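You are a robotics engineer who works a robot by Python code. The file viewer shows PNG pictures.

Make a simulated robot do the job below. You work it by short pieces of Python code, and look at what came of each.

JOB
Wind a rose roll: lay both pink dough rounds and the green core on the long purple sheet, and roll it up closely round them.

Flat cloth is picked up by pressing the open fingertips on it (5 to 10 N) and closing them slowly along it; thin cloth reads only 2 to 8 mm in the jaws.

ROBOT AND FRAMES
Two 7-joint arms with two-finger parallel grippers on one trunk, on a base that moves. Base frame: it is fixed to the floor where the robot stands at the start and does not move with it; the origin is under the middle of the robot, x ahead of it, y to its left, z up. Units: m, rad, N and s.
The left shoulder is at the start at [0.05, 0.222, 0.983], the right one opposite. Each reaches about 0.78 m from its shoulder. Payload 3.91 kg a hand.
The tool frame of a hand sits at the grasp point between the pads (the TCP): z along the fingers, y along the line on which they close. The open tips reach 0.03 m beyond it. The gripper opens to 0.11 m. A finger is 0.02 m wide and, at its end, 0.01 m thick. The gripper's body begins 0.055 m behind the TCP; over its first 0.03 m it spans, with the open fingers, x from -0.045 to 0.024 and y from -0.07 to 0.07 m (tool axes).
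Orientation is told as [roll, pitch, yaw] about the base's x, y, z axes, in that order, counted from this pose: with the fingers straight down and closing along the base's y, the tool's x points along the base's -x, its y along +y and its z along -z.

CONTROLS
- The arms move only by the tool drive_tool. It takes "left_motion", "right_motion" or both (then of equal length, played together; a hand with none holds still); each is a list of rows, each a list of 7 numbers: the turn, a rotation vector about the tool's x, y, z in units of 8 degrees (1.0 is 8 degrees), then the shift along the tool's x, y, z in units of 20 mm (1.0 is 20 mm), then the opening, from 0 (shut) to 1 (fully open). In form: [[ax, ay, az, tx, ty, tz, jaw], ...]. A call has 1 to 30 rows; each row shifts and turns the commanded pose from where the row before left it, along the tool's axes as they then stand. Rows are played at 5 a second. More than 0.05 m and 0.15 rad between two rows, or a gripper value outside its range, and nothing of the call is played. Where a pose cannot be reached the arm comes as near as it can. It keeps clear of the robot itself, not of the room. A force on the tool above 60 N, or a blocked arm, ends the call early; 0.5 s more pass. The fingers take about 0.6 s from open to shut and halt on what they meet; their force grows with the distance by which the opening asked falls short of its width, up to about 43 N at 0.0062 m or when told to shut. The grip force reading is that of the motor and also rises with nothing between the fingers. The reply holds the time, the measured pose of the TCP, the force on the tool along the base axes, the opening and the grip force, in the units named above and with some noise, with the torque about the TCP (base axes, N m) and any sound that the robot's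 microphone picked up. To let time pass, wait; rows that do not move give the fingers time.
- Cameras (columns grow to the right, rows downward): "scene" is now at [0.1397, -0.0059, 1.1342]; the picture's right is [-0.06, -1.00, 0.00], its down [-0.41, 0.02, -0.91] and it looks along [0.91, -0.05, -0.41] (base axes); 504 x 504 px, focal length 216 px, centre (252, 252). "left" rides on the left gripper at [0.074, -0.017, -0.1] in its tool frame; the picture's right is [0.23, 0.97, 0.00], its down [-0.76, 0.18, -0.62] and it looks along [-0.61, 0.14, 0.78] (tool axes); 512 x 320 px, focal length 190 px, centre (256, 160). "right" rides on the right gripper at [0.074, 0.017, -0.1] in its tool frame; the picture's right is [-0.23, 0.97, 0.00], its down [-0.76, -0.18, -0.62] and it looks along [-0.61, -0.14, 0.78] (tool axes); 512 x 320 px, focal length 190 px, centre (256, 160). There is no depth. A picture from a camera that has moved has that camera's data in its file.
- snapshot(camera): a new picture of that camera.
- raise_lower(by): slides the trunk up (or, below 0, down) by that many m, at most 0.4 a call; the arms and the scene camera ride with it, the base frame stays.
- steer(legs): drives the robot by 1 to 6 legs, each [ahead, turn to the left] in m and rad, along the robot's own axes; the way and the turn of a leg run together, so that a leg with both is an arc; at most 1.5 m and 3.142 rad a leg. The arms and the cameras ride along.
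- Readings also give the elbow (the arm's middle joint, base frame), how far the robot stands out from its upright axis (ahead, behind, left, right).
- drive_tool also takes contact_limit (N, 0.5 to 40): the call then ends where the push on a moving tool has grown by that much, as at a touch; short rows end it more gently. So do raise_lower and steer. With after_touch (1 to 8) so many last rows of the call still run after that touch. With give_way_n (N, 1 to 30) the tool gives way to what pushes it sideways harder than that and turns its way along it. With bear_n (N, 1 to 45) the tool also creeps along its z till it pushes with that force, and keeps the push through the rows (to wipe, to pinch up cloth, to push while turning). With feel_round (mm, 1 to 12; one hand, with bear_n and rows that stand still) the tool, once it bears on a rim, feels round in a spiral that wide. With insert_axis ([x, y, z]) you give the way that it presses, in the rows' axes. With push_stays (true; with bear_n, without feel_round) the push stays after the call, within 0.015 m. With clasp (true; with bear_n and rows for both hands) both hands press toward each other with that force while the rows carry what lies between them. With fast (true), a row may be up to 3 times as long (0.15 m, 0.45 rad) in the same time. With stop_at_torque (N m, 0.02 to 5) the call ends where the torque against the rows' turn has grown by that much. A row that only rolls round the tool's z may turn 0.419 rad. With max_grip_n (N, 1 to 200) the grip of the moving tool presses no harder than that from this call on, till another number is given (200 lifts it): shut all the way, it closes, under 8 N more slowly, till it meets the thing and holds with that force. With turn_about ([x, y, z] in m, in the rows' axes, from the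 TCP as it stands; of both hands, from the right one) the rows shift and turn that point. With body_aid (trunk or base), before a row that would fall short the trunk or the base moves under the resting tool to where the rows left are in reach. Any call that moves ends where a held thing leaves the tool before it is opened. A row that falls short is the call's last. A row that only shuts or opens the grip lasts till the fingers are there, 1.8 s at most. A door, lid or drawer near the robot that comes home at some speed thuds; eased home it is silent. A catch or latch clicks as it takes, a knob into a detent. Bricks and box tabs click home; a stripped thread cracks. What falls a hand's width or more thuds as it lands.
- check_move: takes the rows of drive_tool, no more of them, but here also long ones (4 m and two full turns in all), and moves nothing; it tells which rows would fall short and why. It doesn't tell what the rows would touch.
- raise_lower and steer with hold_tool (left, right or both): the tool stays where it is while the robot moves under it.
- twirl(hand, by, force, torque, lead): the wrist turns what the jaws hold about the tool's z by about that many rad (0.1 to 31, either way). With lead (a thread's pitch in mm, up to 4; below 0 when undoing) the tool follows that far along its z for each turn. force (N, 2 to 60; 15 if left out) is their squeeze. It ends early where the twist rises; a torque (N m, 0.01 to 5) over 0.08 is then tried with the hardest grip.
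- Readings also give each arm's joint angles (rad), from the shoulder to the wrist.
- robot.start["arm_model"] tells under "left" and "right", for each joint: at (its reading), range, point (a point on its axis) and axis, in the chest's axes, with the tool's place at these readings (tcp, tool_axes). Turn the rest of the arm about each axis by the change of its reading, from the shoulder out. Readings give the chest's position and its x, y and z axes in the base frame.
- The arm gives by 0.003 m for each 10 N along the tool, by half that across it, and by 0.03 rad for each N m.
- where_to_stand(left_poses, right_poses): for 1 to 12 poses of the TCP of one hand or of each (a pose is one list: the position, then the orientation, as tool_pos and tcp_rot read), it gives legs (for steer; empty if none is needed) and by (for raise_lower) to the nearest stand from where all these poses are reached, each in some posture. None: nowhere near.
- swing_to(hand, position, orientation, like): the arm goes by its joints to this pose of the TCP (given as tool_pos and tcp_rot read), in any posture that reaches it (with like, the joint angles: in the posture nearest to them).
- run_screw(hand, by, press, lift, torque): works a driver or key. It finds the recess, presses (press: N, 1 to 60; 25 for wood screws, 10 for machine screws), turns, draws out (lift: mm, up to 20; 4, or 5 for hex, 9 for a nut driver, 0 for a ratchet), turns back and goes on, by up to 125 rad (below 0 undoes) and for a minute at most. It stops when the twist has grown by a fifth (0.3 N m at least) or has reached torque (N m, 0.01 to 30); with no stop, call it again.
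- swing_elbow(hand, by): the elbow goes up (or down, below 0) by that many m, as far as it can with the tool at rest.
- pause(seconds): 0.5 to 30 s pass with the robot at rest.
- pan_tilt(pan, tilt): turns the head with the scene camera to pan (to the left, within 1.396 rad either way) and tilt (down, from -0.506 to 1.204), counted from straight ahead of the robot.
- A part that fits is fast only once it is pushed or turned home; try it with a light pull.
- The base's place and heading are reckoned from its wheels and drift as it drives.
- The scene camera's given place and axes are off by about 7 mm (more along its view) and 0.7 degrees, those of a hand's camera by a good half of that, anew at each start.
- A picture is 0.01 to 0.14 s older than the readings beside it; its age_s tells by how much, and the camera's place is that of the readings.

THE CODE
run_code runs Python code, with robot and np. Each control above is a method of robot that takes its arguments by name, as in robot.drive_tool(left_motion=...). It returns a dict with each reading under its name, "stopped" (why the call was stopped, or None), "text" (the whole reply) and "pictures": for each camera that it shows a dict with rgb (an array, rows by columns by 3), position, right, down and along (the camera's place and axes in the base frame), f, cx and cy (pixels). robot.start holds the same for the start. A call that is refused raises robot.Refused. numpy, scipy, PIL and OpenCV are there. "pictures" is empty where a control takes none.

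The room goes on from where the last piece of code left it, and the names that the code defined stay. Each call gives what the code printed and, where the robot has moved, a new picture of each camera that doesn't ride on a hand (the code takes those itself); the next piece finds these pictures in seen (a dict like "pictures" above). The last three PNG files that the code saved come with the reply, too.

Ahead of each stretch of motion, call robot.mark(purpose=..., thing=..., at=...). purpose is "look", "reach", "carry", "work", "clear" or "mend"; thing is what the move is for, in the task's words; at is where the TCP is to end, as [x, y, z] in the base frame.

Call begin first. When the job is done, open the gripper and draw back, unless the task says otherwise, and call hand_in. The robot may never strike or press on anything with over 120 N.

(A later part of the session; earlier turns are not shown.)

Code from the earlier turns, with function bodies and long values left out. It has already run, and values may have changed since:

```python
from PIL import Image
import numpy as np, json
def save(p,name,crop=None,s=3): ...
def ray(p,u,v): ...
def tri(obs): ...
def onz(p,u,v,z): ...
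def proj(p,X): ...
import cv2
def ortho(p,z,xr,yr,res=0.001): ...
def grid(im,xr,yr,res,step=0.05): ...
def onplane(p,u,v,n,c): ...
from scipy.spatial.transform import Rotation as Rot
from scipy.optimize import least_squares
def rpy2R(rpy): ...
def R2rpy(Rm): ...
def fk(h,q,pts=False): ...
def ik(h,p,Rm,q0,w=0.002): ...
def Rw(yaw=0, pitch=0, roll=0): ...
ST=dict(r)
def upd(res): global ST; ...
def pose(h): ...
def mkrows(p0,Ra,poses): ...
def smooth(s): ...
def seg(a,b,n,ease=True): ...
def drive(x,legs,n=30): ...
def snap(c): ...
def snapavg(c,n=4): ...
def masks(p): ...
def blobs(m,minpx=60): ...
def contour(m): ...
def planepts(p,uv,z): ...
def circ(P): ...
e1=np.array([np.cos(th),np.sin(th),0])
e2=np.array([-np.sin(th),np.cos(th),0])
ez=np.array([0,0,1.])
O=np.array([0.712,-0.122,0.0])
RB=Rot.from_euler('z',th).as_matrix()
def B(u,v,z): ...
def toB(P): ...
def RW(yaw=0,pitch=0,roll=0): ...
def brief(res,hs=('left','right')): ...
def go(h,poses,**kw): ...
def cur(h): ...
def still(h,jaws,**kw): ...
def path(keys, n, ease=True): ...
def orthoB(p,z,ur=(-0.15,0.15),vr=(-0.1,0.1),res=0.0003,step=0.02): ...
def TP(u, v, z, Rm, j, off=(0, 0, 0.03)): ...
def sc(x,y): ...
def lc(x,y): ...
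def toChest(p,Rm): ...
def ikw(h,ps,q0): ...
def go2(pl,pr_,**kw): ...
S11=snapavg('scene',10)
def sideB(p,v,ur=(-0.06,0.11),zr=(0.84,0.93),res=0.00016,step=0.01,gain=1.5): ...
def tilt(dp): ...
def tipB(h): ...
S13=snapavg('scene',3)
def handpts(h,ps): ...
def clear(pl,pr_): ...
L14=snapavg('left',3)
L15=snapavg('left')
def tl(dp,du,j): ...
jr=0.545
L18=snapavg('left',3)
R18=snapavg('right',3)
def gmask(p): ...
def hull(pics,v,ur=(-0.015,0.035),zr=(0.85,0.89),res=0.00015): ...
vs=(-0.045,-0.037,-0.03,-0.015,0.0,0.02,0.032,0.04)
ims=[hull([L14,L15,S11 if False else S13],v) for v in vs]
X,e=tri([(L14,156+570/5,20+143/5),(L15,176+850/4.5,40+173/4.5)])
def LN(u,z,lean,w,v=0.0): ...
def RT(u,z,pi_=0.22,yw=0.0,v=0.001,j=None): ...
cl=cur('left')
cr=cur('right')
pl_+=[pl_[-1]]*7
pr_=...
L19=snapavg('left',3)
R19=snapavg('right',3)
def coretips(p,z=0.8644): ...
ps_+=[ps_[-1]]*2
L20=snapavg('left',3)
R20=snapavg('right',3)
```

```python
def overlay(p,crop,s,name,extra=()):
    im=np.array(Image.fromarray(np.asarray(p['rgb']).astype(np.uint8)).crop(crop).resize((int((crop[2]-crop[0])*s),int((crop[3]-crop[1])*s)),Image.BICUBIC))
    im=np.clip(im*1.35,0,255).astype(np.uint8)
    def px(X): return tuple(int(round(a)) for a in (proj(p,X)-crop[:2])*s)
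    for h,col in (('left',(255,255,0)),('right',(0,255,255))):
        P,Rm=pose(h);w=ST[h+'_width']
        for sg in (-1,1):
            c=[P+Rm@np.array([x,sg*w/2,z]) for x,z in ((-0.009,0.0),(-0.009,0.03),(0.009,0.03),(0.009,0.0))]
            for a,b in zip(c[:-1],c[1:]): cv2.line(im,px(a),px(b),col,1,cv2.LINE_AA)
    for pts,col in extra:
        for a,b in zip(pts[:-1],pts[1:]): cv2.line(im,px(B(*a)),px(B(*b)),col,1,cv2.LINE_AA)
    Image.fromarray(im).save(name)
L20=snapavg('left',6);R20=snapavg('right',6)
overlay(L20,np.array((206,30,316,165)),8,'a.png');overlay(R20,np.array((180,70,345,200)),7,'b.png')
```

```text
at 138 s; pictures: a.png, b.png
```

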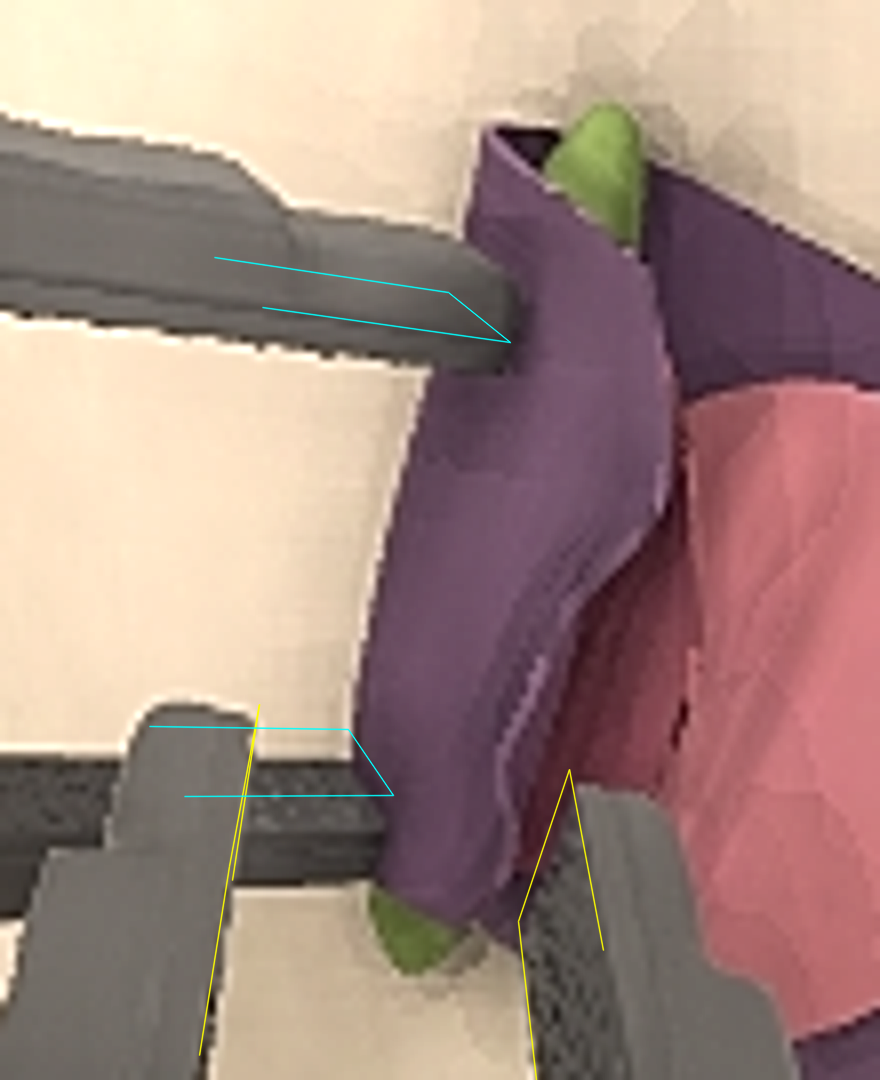

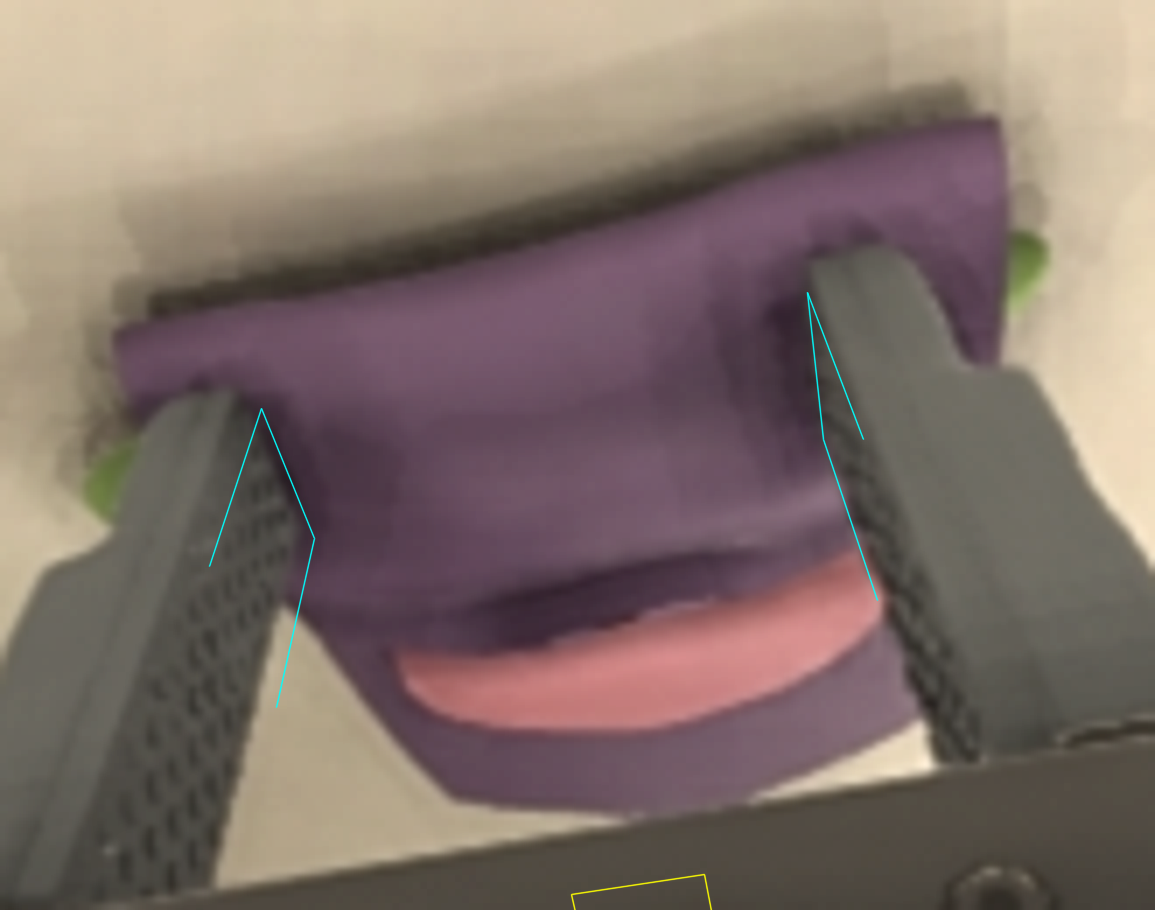

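```python
def corr(p,Rt_,x):
    # x: shift (tool axes) and turn (tool axes) of the camera
    q=dict(p);dR=Rot.from_rotvec(Rt_@x[3:6]).as_matrix()
    q['position']=np.array(p['position'])+Rt_@x[:3]
    for k in('right','down','along'): q[k]=dR@np.array(p[k])
    return q
PLn,RLn=pose('left');PRn,RRn=pose('right')
def fc(P,Rm,w,sg,x,g): return P+Rm@np.array([x,sg*(w+g)/2,0.03])
R19p=(B(0.0147,0.0008,0.9013),rpy2R([-0.01,-0.215,-2.964]))
print('right tool y in board',RB.T@RRn[:,1],'x',RB.T@RRn[:,0])
def res(z):
    xl,xr_,g,hw=z[:6],z[6:12],z[12],z[13];l=corr(L20,RLn,xl);l19=corr(L19,RLn,xl);rr=corr(R20,RRn,xr_);o=[]
    def ad(p,X,u,v,org,s): o.extend(proj(p,X)-(np.array(org)+np.array([u,v])/s))
    ad(l,fc(PRn,RRn,0.0602,1,-hw,g),512,374,(206,30),8)
    ad(l19,fc(*R19p,0.0602,1,-hw,g),727,372,(176,30),7)
    ad(l19,fc(*R19p,0.0602,-1,-hw,g),603,778,(176,30),7)
    ad(l19,fc(*R19p,0.0602,-1,hw,g),566,727,(176,30),7)
    ad(l,fc(PLn,RLn,0.03,1,hw,g),577,785,(206,30),8);ad(l,fc(PLn,RLn,0.03,1,-hw,g),524,935,(206,30),8);ad(l,fc(PLn,RLn,0.03,-1,hw,g),255,722,(206,30),8)
    ad(rr,fc(PRn,RRn,0.0602,1,hw,g),812,262,(180,70),7);ad(rr,fc(PRn,RRn,0.0602,1,-hw,g),822,410,(180,70),7)
    ad(rr,fc(PRn,RRn,0.0602,-1,hw,g),238,393,(180,70),7);ad(rr,fc(PRn,RRn,0.0602,-1,-hw,g),298,515,(180,70),7)
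    pri=np.r_[xl[:3]/0.003,xl[3:]/0.006,xr_[:3]/0.003,xr_[3:]/0.006,g/0.002,(hw-0.009)/0.001]
    return np.r_[np.array(o)/0.6,pri]
z0=np.zeros(14);z0[13]=0.009
so=least_squares(res,z0,x_scale=0.003);CAL={'left':so.x[:6],'right':so.x[6:12]};print(so.x,np.round(so.fun[:22]*0.6,1))
def cam(h,n=4): return corr(snapavg(h,n),pose(h)[1],CAL[h])
Lc=corr(L20,RLn,CAL['left']);Rc=corr(R20,RRn,CAL['right'])
def lq(x,y): return (Lc,206+x/8,30+y/8)
def rq(x,y): return (Rc,180+x/7,70+y/7)
for nm,a,b in (('core R tip',lq(608,108),rq(1042,255)),('core L tip',lq(410,968),rq(88,483)),('loop back R',lq(500,125),rq(997,125))):
    X,e=tri([a,b]);print(nm,toB(X),e)
# flap end: right-camera rays against the edge seen by the left camera
edge=np.array([(640,262),(660,340),(673,410),(668,500),(630,550),(580,600),(545,660),(520,720),(500,760),(505,810),(505,880),(470,915)],float)
from scipy.interpolate import interp1d
fe=interp1d(np.arange(len(edge)),edge,axis=0);E=fe(np.linspace(0,len(edge)-1,300))
for (x,y) in ((850,553),(780,578),(710,600),(650,617),(560,642),(490,654),(410,652)):
    best=min((tri([lq(*e_),rq(x,y)]) for e_ in E),key=lambda t:t[1][0]);print((x,y),toB(best[0]),best[1])
```

```text
right tool y in board [-0.0001 -1.     -0.0029] x [ 0.975   0.0006 -0.2221]
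[ 0.0025 -0.0006 -0.0041  0.0069  0.0098 -0.0026 -0.0026  0.0004 -0.0003 -0.0018 -0.0026  0.0028  0.0019  0.0089] [ 0.3 -0.8 -1.1 -0.4  0.4  0.1 -0.5 -1.  -0.   0.9  0.4  0.3  0.5  0.4 -0.5  0.2  0.4  0.3  0.4 -0.9 -0.3  0.5]
core R tip [ 0.0221 -0.0575  0.8622] [0.0003, 0.0003]
core L tip [0.0159 0.0597 0.8605] [0.001, 0.001]
loop back R [ 0.0397 -0.0517  0.8626] [0.0002, 0.0002]
(850, 553) [-0.0109 -0.0333  0.8714] [0.0, 0.0]
(780, 578) [-0.0126 -0.0243  0.872 ] [0.0, 0.0]
(710, 600) [-0.01   -0.0151  0.8756] [0.0001, 0.0001]
(650, 617) [-0.0089 -0.0073  0.8775] [0.0, 0.0]
(560, 642) [-0.0085  0.0042  0.8791] [0.0, 0.0]
(490, 654) [-0.0101  0.0137  0.8778] [0.0, 0.0]
(410, 652) [-0.0104  0.0245  0.8748] [0.0, 0.0]
at 138 s; pictures: none, as the robot has not moved
```

```python
print('tail tip',toB(onz(Rc,180+640/7,70+818/7,0.856)))
cl=cur('left');cr=cur('right')
pr_=path([cr,RT(0.032,0.8700,0.17),RT(0.040,0.8692,0.12)],7);pr_+=[pr_[-1]]*2
pl_=path([cl,LN(-0.02,0.901,1.0,0.038),LN(0.002,0.899,1.05,0.044)],9)
print([clear(a,b) for a,b in zip(pl_[::4],pr_[::4])])
print(clear(LN(0.017,0.867,1.05,0.044),pr_[-1]),clear(LN(0.013,0.885,1.05,0.044),pr_[-1]))
print(robot.check_move(left_motion=mkrows(*pose('left'),pl_+seg(pl_[-1],LN(0.013,0.885,1.05,0.044),2)+seg(LN(0.013,0.885,1.05,0.044),LN(0.017,0.867,1.05,0.044),2)),right_motion=mkrows(*pose('right'),pr_+[pr_[-1]]*4))['text'])
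robot.mark(purpose='work',thing='purple sheet over the core',at=[float(x) for x in pr_[-1][0]])
r=go2(pl_,pr_);print(tipB('right'),tipB('left'))
def look():
    global Lc,Rc
    Lc=cam('left');Rc=cam('right')
    overlay(Lc,np.array((206,25,336,165)),7.5,'a.png');overlay(Rc,np.array((170,70,345,200)),6.5,'b.png')
    print('tips L',coretips(Lc,0.862),'R',coretips(Rc,0.862))
look()
```

```text
tail tip [-0.0933  0.0054  0.856 ]
[(0.0307, array([ 0.   , -0.005,  0.968]), 0.8683), (0.0107, array([0.004, 0.006, 0.965]), 0.8682), (0.0012, array([0.007, 0.006, 0.969]), 0.868)]
(0.0168, array([0.006, 0.006, 0.964]), 0.8583) (0.0031, array([0.006, 0.006, 0.964]), 0.868)
every row is in reach
t 140.4 stopped: None
left B [-0.0141 -0.0015  0.9325] rot [-1.048, 0.003, 1.715] F [-2.6, 0.1, 1.0] w 0.0436 g 0.0 q [2.545, -0.136, -2.15, 1.998, -1.911, 1.089, 0.668]
right B [0.0435 0.0026 0.8975] rot [0.002, -0.123, -2.996] F [2.5, 0.9, -0.2] w 0.0602 g 0.0 q [1.934, 0.199, -1.82, 1.171, -1.08, 1.63, 0.934]
  > left joints allow a turn about the tool's z of: [1.745, -3.142]
  > right joints allow a turn about the tool's z of: [2.269, -4.014]
[0.0398 0.0026 0.8677] [ 0.0119 -0.0015  0.9175]
tips L [array([ 0.0276, -0.0561]), array([0.0225, 0.0605])] R [array([ 0.0259, -0.0573])]
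at 140 s; pictures: scene, a.png, b.png
```

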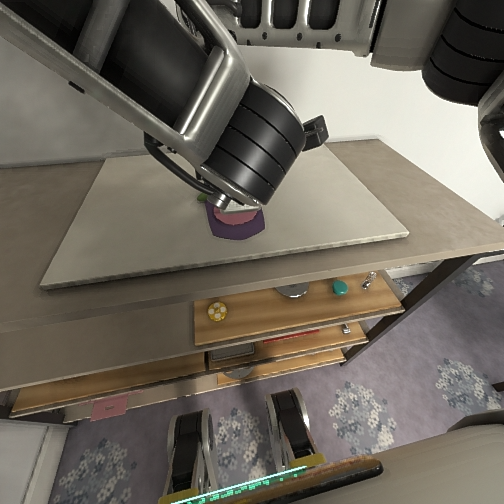

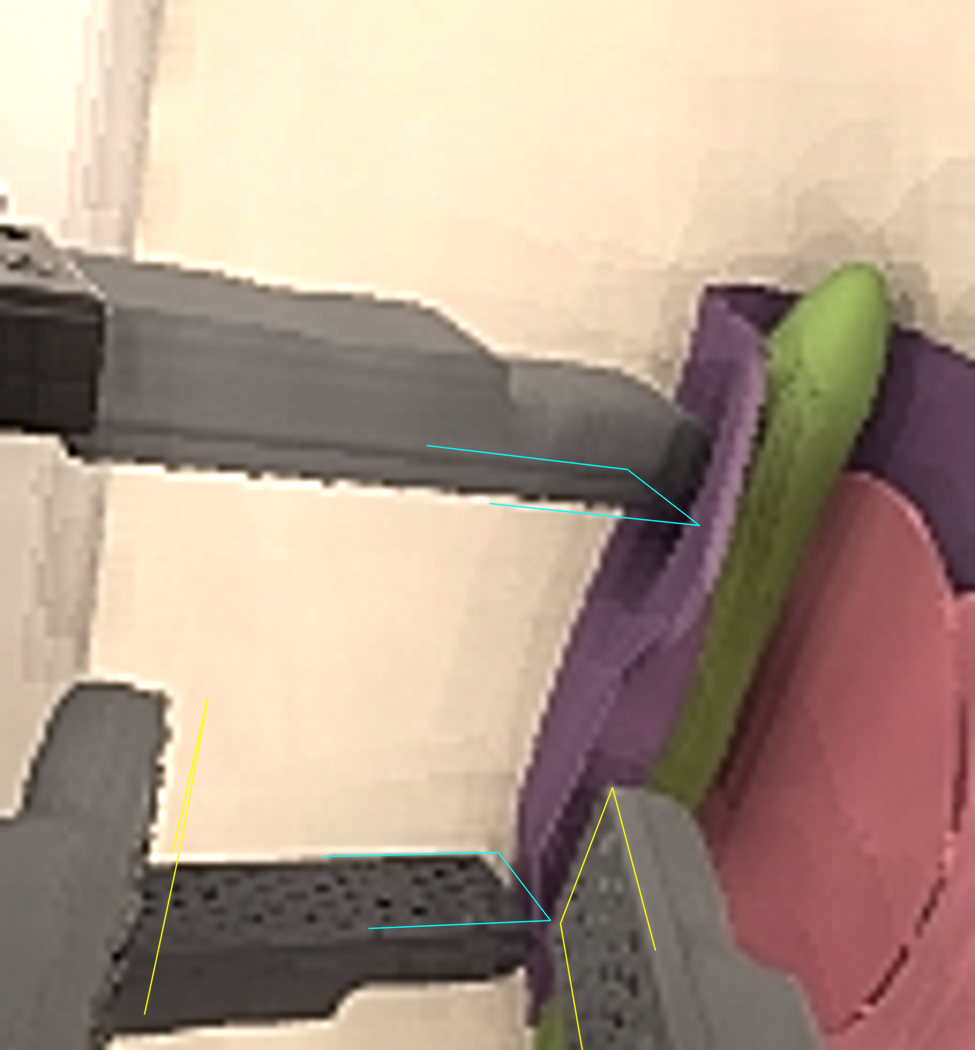

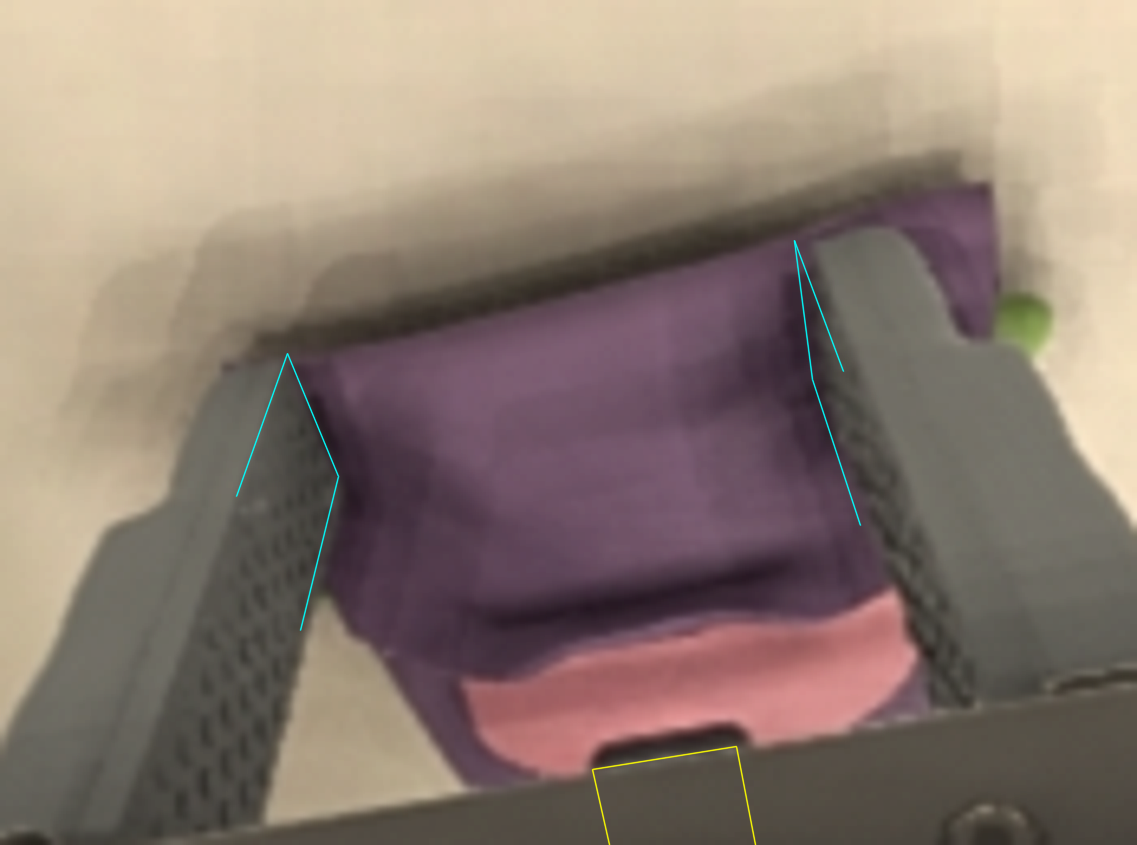

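```python
def lq(x,y): return (Lc,206+x/7.5,25+y/7.5)
def rq(x,y): return (Rc,170+x/6.5,70+y/6.5)
def edgetri(edge,pts):
    edge=np.array(edge,float);E=interp1d(np.arange(len(edge)),edge,axis=0)(np.linspace(0,len(edge)-1,300))
    for (x,y) in pts:
        best=min((tri([lq(*e_),rq(x,y)]) for e_ in E),key=lambda t:t[1][0]);print((x,y),toB(best[0]),best[1])
edgetri([(765,380),(750,470),(720,560),(680,620),(630,665),(590,750),(555,840),(540,900)],[(890,590),(820,618),(740,622),(660,635),(570,655),(510,678),(450,675)])
print('core tip',toB(tri([lq(865,268),rq(1048,318)])[0]),'loop back',toB(tri([lq(712,290),rq(988,187)])[0]))
def padedge():
    p,Rm=pose('left');return toB(p+Rm@np.array([0,ST['left_width']/2,0.03]))
print('pad edge',padedge())
k=LN(0.0,0.899,1.05,0.026);print(clear(k,cur('right')))
robot.mark(purpose='mend',thing='purple sheet over the core',at=[float(x) for x in k[0]])
r=go('left',seg(cur('left'),k,3,ease=False));print(padedge(),r['right_ft_force'],tipB('right'))
look()
```

```text
(890, 590) [ 0.0102 -0.0324  0.886 ] [0.0, 0.0]
(820, 618) [ 0.0108 -0.0234  0.8891] [0.0, 0.0]
(740, 622) [ 0.0137 -0.0138  0.8901] [0.0, 0.0]
(660, 635) [ 0.0143 -0.0042  0.8903] [0.0, 0.0]
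(570, 655) [0.0139 0.0071 0.8907] [0.0, 0.0]
(510, 678) [0.0128 0.0143 0.8911] [0.0008, 0.0008]
(450, 675) [0.0153 0.019  0.8894] [0.0035, 0.0035]
core tip [ 0.0276 -0.058   0.862 ] loop back [ 0.0482 -0.0498  0.8634]
pad edge [ 0.001  -0.0016  0.8986]
(0.0143, array([0.006, 0.013, 0.963]), 0.8664)
t 141.5 stopped: None
left B [-0.0189  0.001   0.9248] rot [-1.052, -0.004, 1.715] F [1.2, -0.4, -0.1] w 0.0288 g 0.0 q [2.538, -0.148, -2.154, 2.019, -1.927, 1.101, 0.702]
  > left joints allow a turn about the tool's z of: [1.571, -2.967]
[0.0001 0.0011 0.8974] [-0.7, 0.5, 0.4] [0.0394 0.0027 0.8677]
tips L [array([ 0.027 , -0.0556])] R [array([ 0.0268, -0.0578])]
at 141 s; pictures: scene, a.png, b.png
```

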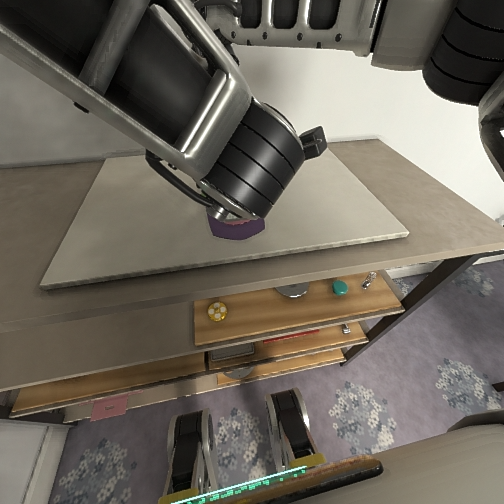

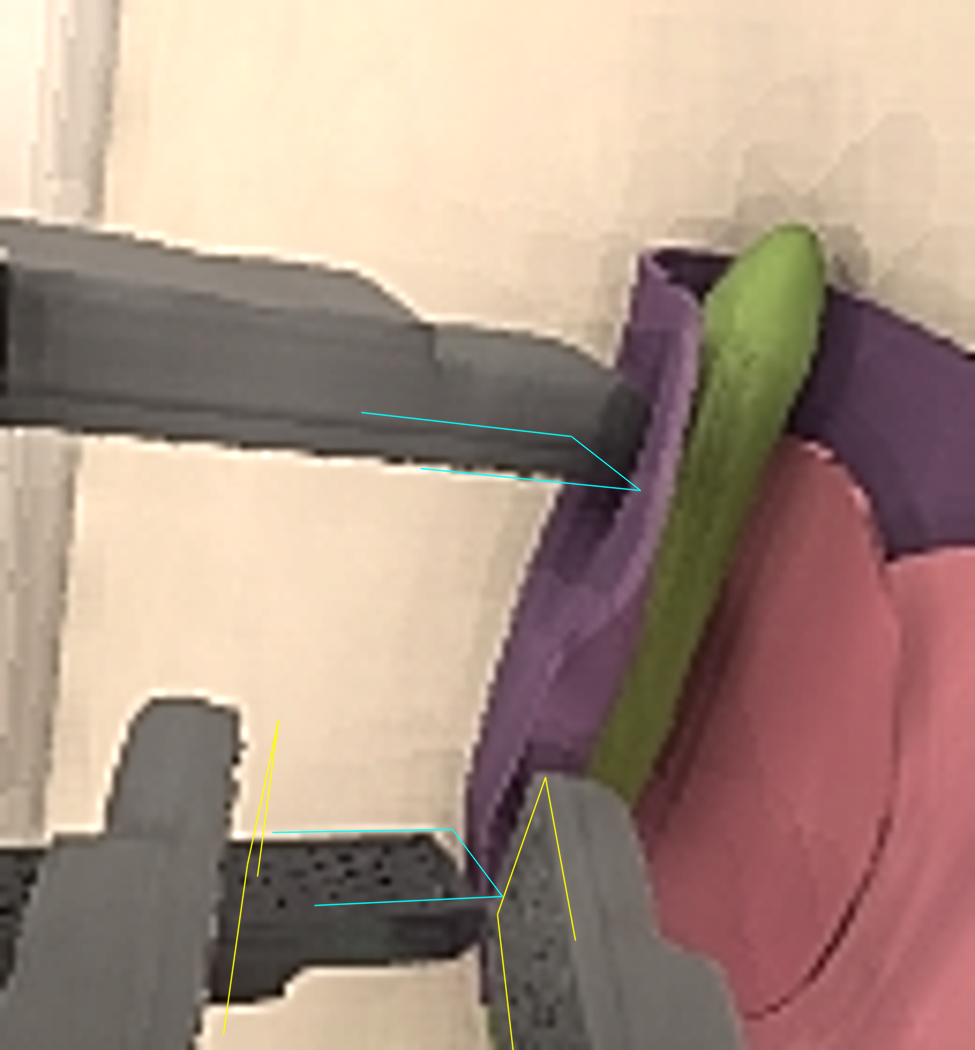

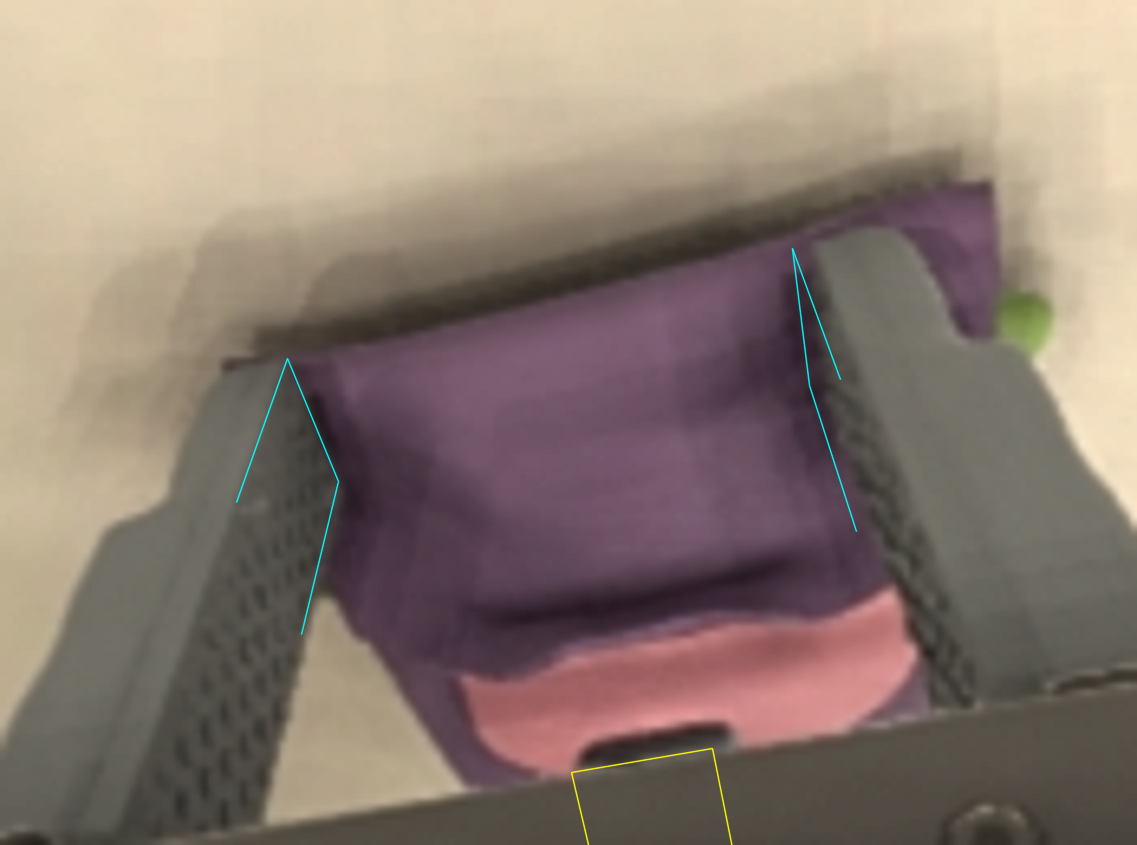

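```python
def safe(pl,pr_,lim=0.010,zlim=0.8575):
    cs=[clear(a,b) for a,b in zip(pl,pr_)];m=min(c_[0] for c_ in cs);zl=min(c_[2] for c_ in cs)
    t=robot.check_move(left_motion=mkrows(*pose('left'),pl),right_motion=mkrows(*pose('right'),pr_))['text']
    print('clearance',m,'lowest',zl,t);assert m>=lim and zl>=zlim and t.startswith('every row'),cs
cl=cur('left');cr=cur('right')
pl_=path([cl,LN(0.010,0.903,1.05,0.012),LN(0.021,0.902,1.05,0.008)],5)
pl_+=path([pl_[-1],LN(0.019,0.8934,1.05,0.008),LN(0.0157,0.886,1.05,0.012),LN(0.0142,0.879,1.05,0.02)],6,ease=False)
safe(pl_,[cr]*len(pl_))
robot.mark(purpose='work',thing='end of the purple sheet',at=[float(x) for x in LN(0.0167,0.8694,1.05,0.036)[0]])
r=go('left',pl_+[pl_[-1]]);print(padedge(),r['right_ft_force'],tipB('right'))
look()
```

```text
clearance 0.0166 lowest 0.8664 every row is in reach
t 144.0 stopped: None
left B [-0.006  -0.0008  0.9024] rot [-1.053, 0.0, 1.714] F [0.2, -0.3, 0.0] w 0.0198 g 0.0 q [2.452, -0.162, -2.185, 1.991, -2.005, 1.122, 0.735]
  > left joints allow a turn about the tool's z of: [1.745, -3.142]
[ 0.0152 -0.0008  0.8789] [0.1, 0.4, 0.6] [0.0394 0.0029 0.8677]
tips L [array([ 0.0241, -0.0569]), array([0.0164, 0.062 ])] R [array([ 0.0223, -0.0589]), array([0.0017, 0.0475])]
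at 144 s; pictures: scene, a.png, b.png
```

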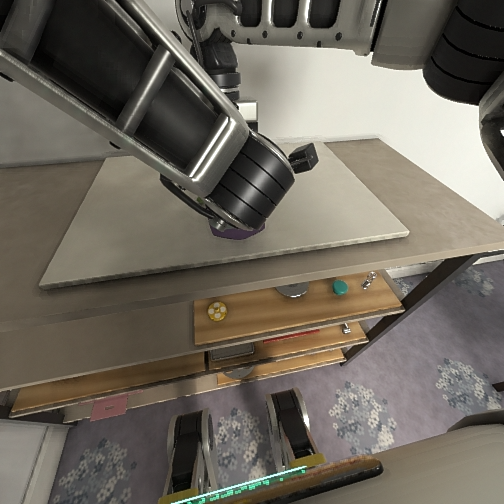

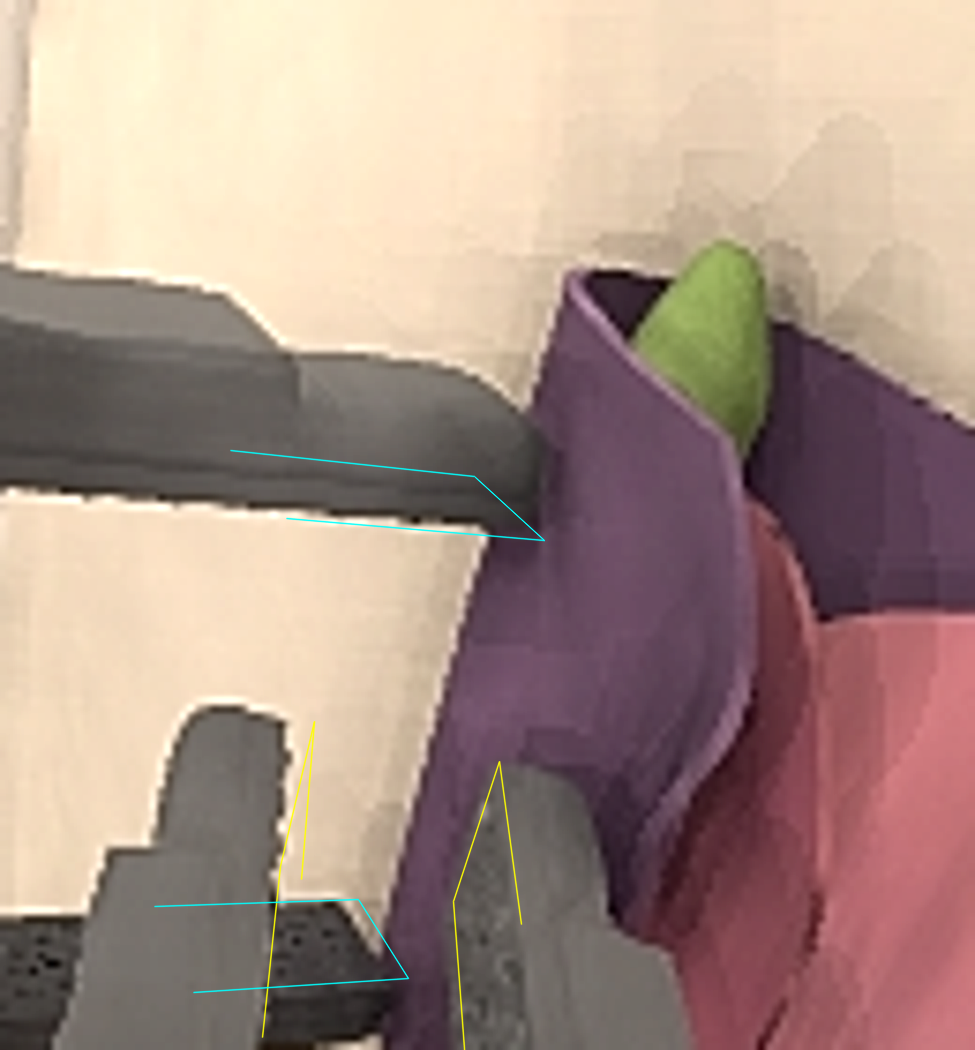

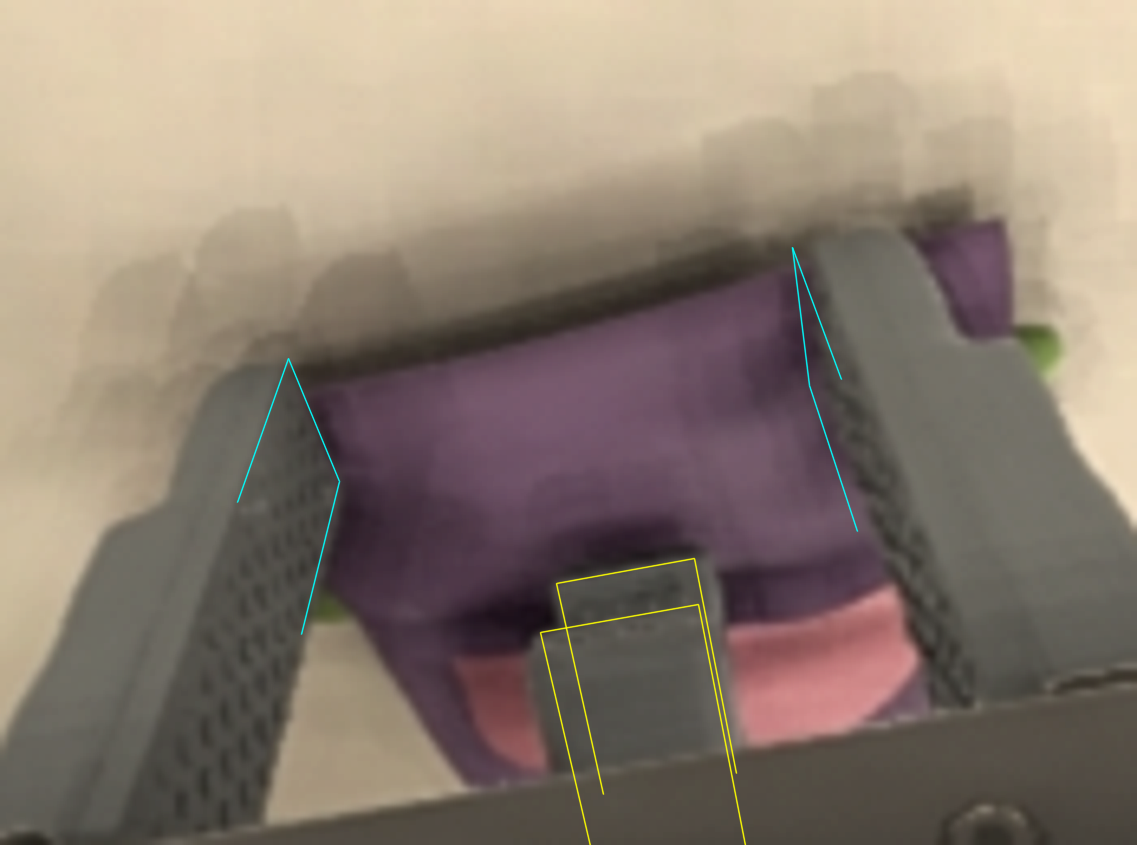

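```python
import inspect
look()
```

```text
tips L [array([ 0.0241, -0.0569]), array([0.0167, 0.0624])] R [array([ 0.0212, -0.0589]), array([0.0016, 0.0472])]
at 144 s; pictures: a.png, b.png
```

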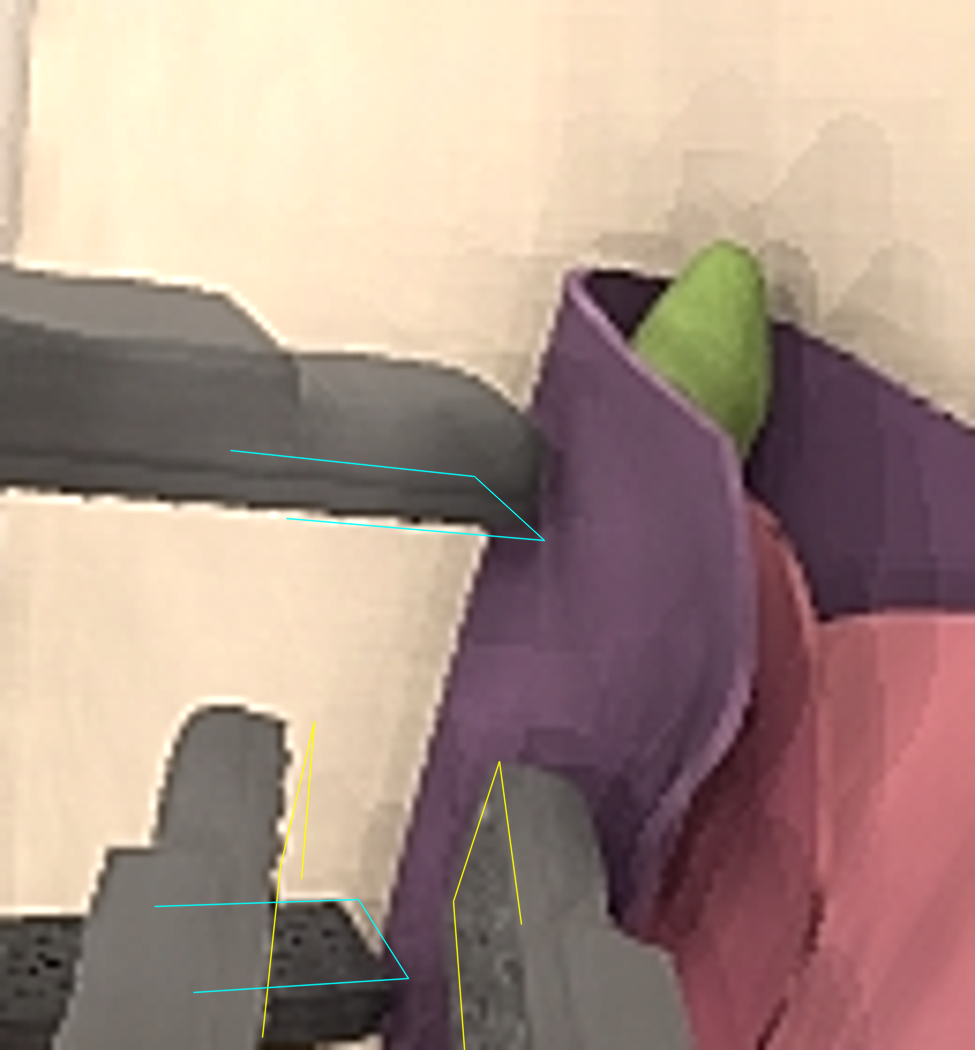

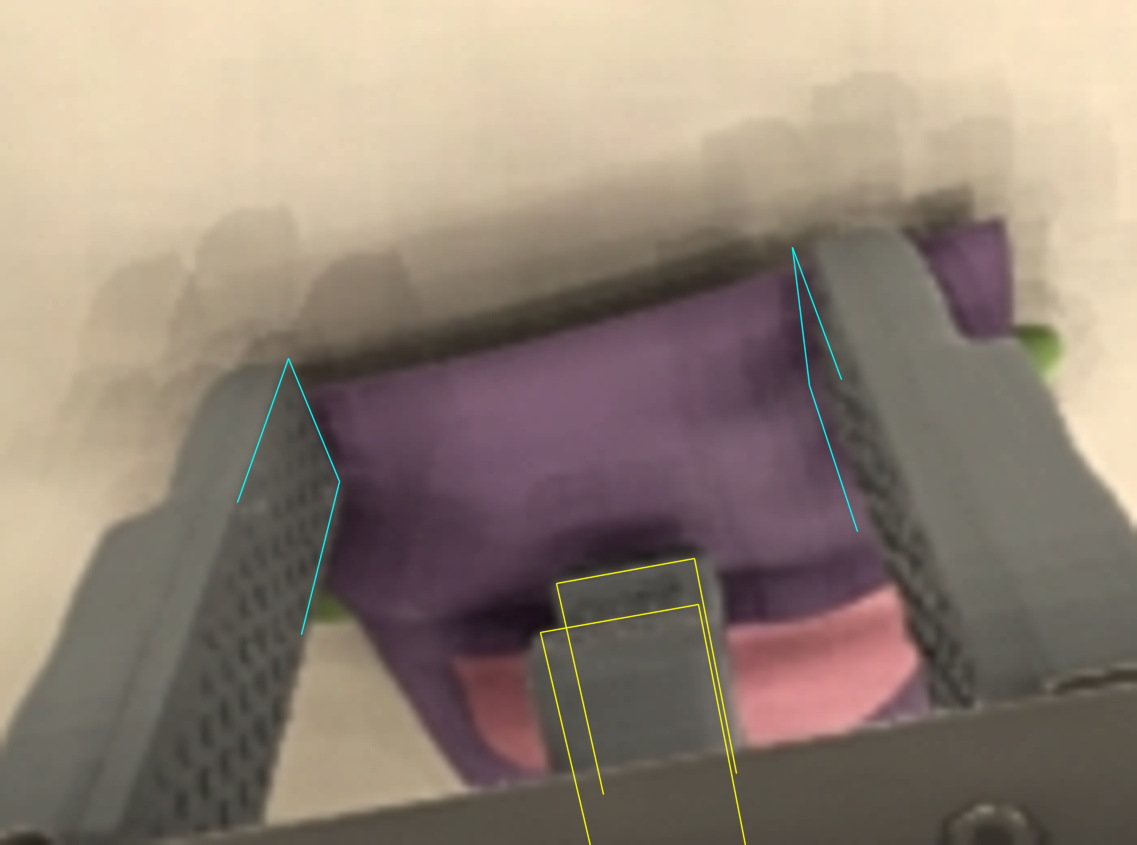

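```python
edge=[(735,450),(745,520),(752,600),(750,680),(725,755),(690,800),(655,850),(645,910)]
edgetri(edge,[(730,625),(770,624),(810,617),(850,603),(888,585)])
save(Lc,'l.png',s=2.5);save(Rc,'r.png',s=2.5)
S=snapavg('scene');save(S,'s.png',crop=(130,100,380,350),s=4)
print(padedge(),tipB('right'),ST['left_width'],ST['right_width'])
```

```text
(730, 625) [-0.0047 -0.0124  0.8733] [0.0, 0.0]
(770, 624) [-0.006  -0.018   0.8733] [0.0, 0.0]
(810, 617) [-0.0069 -0.0236  0.8725] [0.0, 0.0]
(850, 603) [-0.0059 -0.0294  0.8721] [0.0, 0.0]
(888, 585) [-0.0035 -0.0346  0.8722] [0.0, 0.0]
[ 0.0152 -0.0008  0.8789] [0.0394 0.0029 0.8677] 0.0198 0.0602
at 144 s; pictures: l.png, r.png, s.png
```

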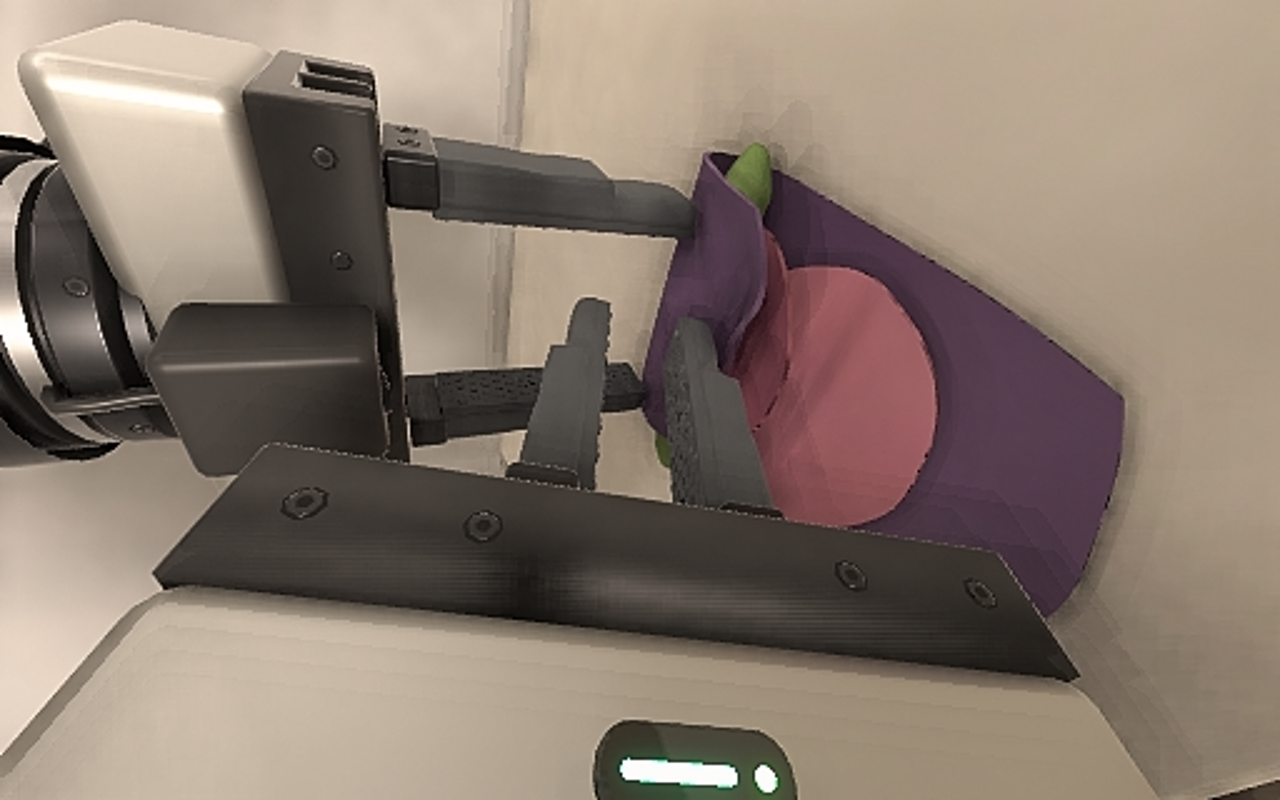

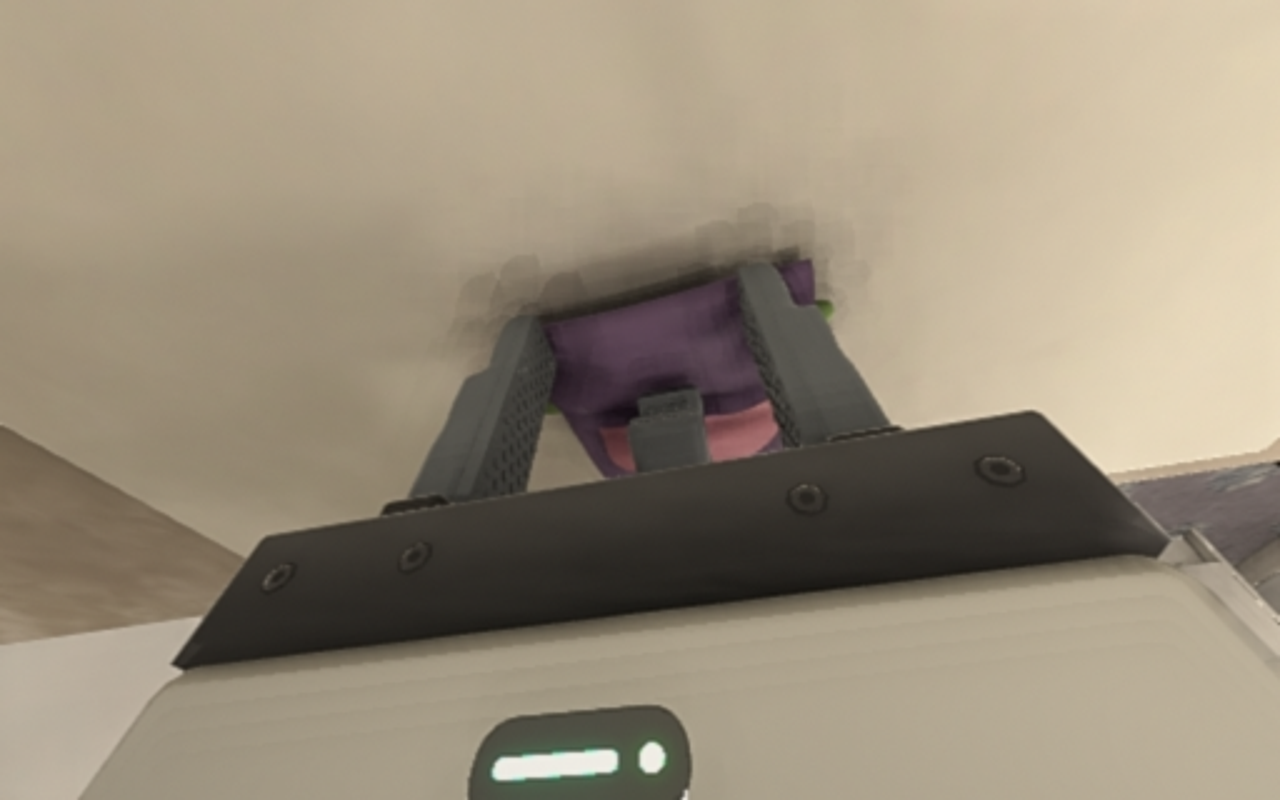

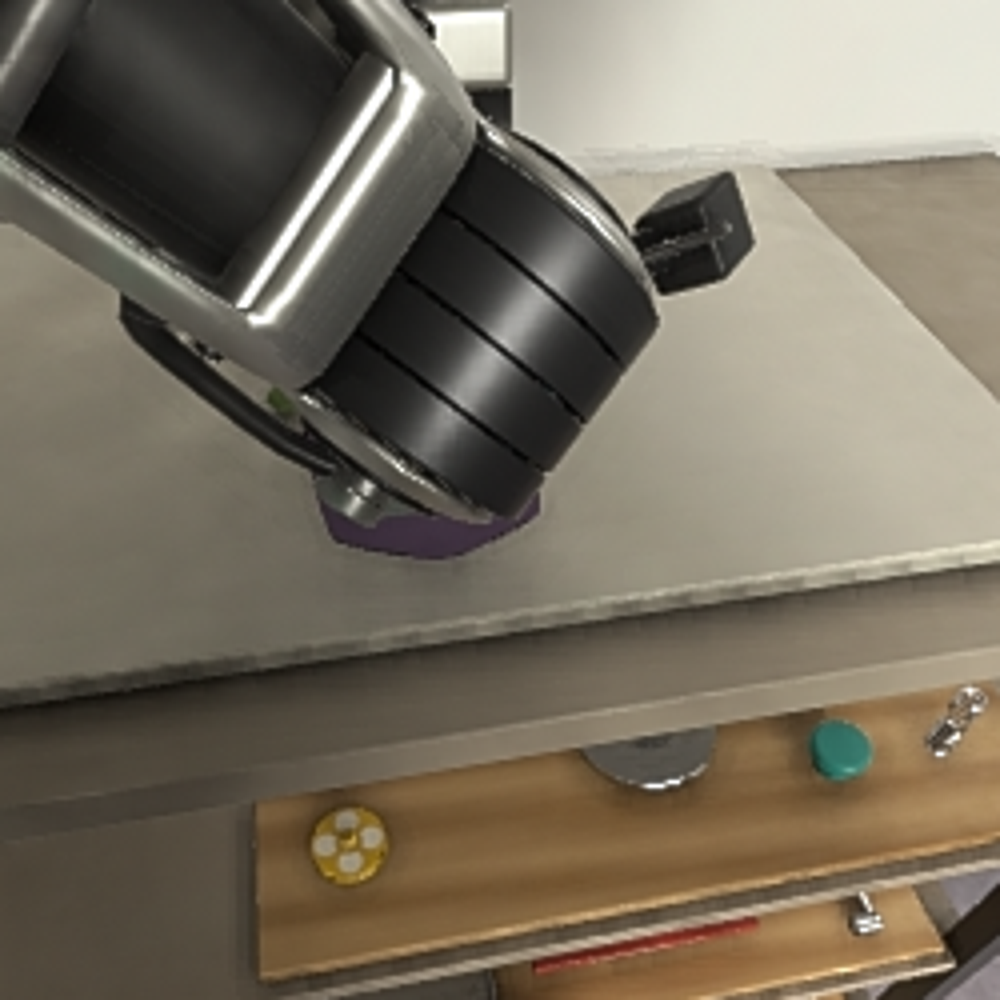

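```python
print('now',clear(cur('left'),cur('right')))
for lean,w in ((1.05,0.02),(1.15,0.03),(1.2,0.04)):
  for pu,pz in ((0.0152,0.8789),(0.008,0.877),(0.0167,0.8694)):
    out=[]
    for pi_ in (0.12,0.22,0.3):
        out.append([clear(LN(pu,pz,lean,w,-0.001),RT(u,0.871,pi_))[0] for u in (0.018,0.024,0.030,0.036)])
    print(lean,w,pu,pz,out,clear(LN(pu,pz,lean,w,-0.001),RT(0.03,0.871,0.2))[2])
for pi_ in (0.22,0.3,0.36):
  for u in (0.02,0.03,0.04):
    print(pi_,u,robot.check_move(right_motion=mkrows(*pose('right'),[RT(u,0.871,pi_)]))['text'][:80])
import shutil;print(shutil.which('gcc'),shutil.which('cc'))
try:
    import numba;print('numba')
except Exception as e: print(e)
```

```text
now (0.0165, array([ 0.032, -0.027,  0.904]), 0.8665)
1.05 0.02 0.0152 0.8789 [[0.0058, 0.0118, 0.0178, 0.018], [0.0168, 0.018, 0.018, 0.0181], [0.018, 0.018, 0.0181, 0.0184]] 0.869
1.05 0.02 0.008 0.877 [[0.0128, 0.018, 0.018, 0.0186], [0.018, 0.018, 0.0181, 0.0196], [0.018, 0.018, 0.0185, 0.0206]] 0.8672
1.05 0.02 0.0167 0.8694 [[0.0032, 0.0091, 0.0151, 0.018], [0.0134, 0.0176, 0.018, 0.018], [0.0167, 0.018, 0.018, 0.0182]] 0.8596
1.15 0.03 0.0152 0.8789 [[0.0148, 0.0176, 0.018, 0.018], [0.0176, 0.018, 0.0181, 0.0182], [0.018, 0.018, 0.0181, 0.0188]] 0.8634
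1.15 0.03 0.008 0.877 [[0.018, 0.018, 0.0181, 0.0186], [0.018, 0.0181, 0.0182, 0.02], [0.0181, 0.018, 0.019, 0.0216]] 0.8615
1.15 0.03 0.0167 0.8694 [[0.0121, 0.0167, 0.018, 0.018], [0.0164, 0.018, 0.018, 0.018], [0.0178, 0.0181, 0.018, 0.0182]] 0.8539
1.2 0.04 0.0152 0.8789 [[0.0117, 0.0138, 0.016, 0.018], [0.0161, 0.018, 0.0181, 0.0183], [0.018, 0.018, 0.0181, 0.0192]] 0.8631
1.2 0.04 0.008 0.877 [[0.0161, 0.018, 0.0181, 0.0185], [0.018, 0.0181, 0.0183, 0.0202], [0.0182, 0.0181, 0.0194, 0.0223]] 0.8612
1.2 0.04 0.0167 0.8694 [[0.016, 0.0167, 0.018, 0.018], [0.0167, 0.018, 0.018, 0.018], [0.0181, 0.0182, 0.0182, 0.0183]] 0.8536
0.22 0.02 every row is in reach
0.22 0.03 every row is in reach
0.22 0.04 every row is in reach
0.3 0.02 every row is in reach
0.3 0.03 every row is in reach
0.3 0.04 every row is in reach
0.36 0.02 every row is in reach
0.36 0.03 every row is in reach
0.36 0.04 every row is in reach
None None
No module named 'numba'
at 144 s; pictures: scene
```

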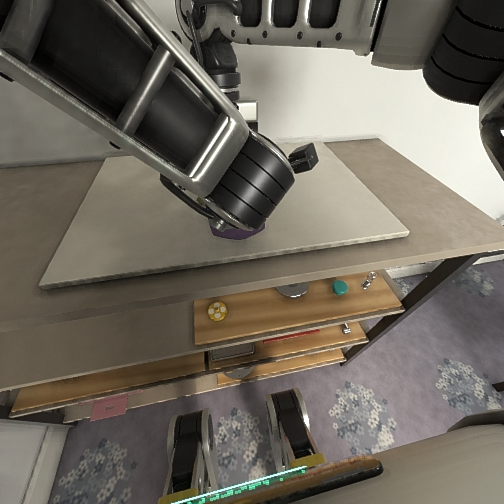

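```python
robot.mark(purpose='work',thing='purple sheet: clamp the flap on the core',at=[float(x) for x in RT(0.022,0.8715,0.2)[0]])
keys=[cur('right'),RT(0.039,0.875,0.15),RT(0.035,0.8815,0.19)]
pr=path(keys,6);pl=[cur('left')]*len(pr)
safe(pl,pr)
go('right',pr)
print(padedge(),tipB('right'))
look()
```

```text
clearance 0.0171 lowest 0.8682 every row is in reach
t 145.5 stopped: None
right B [0.0407 0.0008 0.913 ] rot [-0.001, -0.183, -3.0] F [0.1, -0.2, 0.1] w 0.0602 g 0.0 q [1.937, 0.178, -1.803, 1.098, -1.033, 1.709, 0.906]
  > right joints allow a turn about the tool's z of: [2.443, -4.014]
[ 0.015  -0.0008  0.8792] [0.0353 0.0008 0.8835]
tips L [array([ 0.0225, -0.0574]), array([0.0153, 0.0619])] R [array([ 0.0189, -0.0589])]
at 146 s; pictures: scene, a.png, b.png
```

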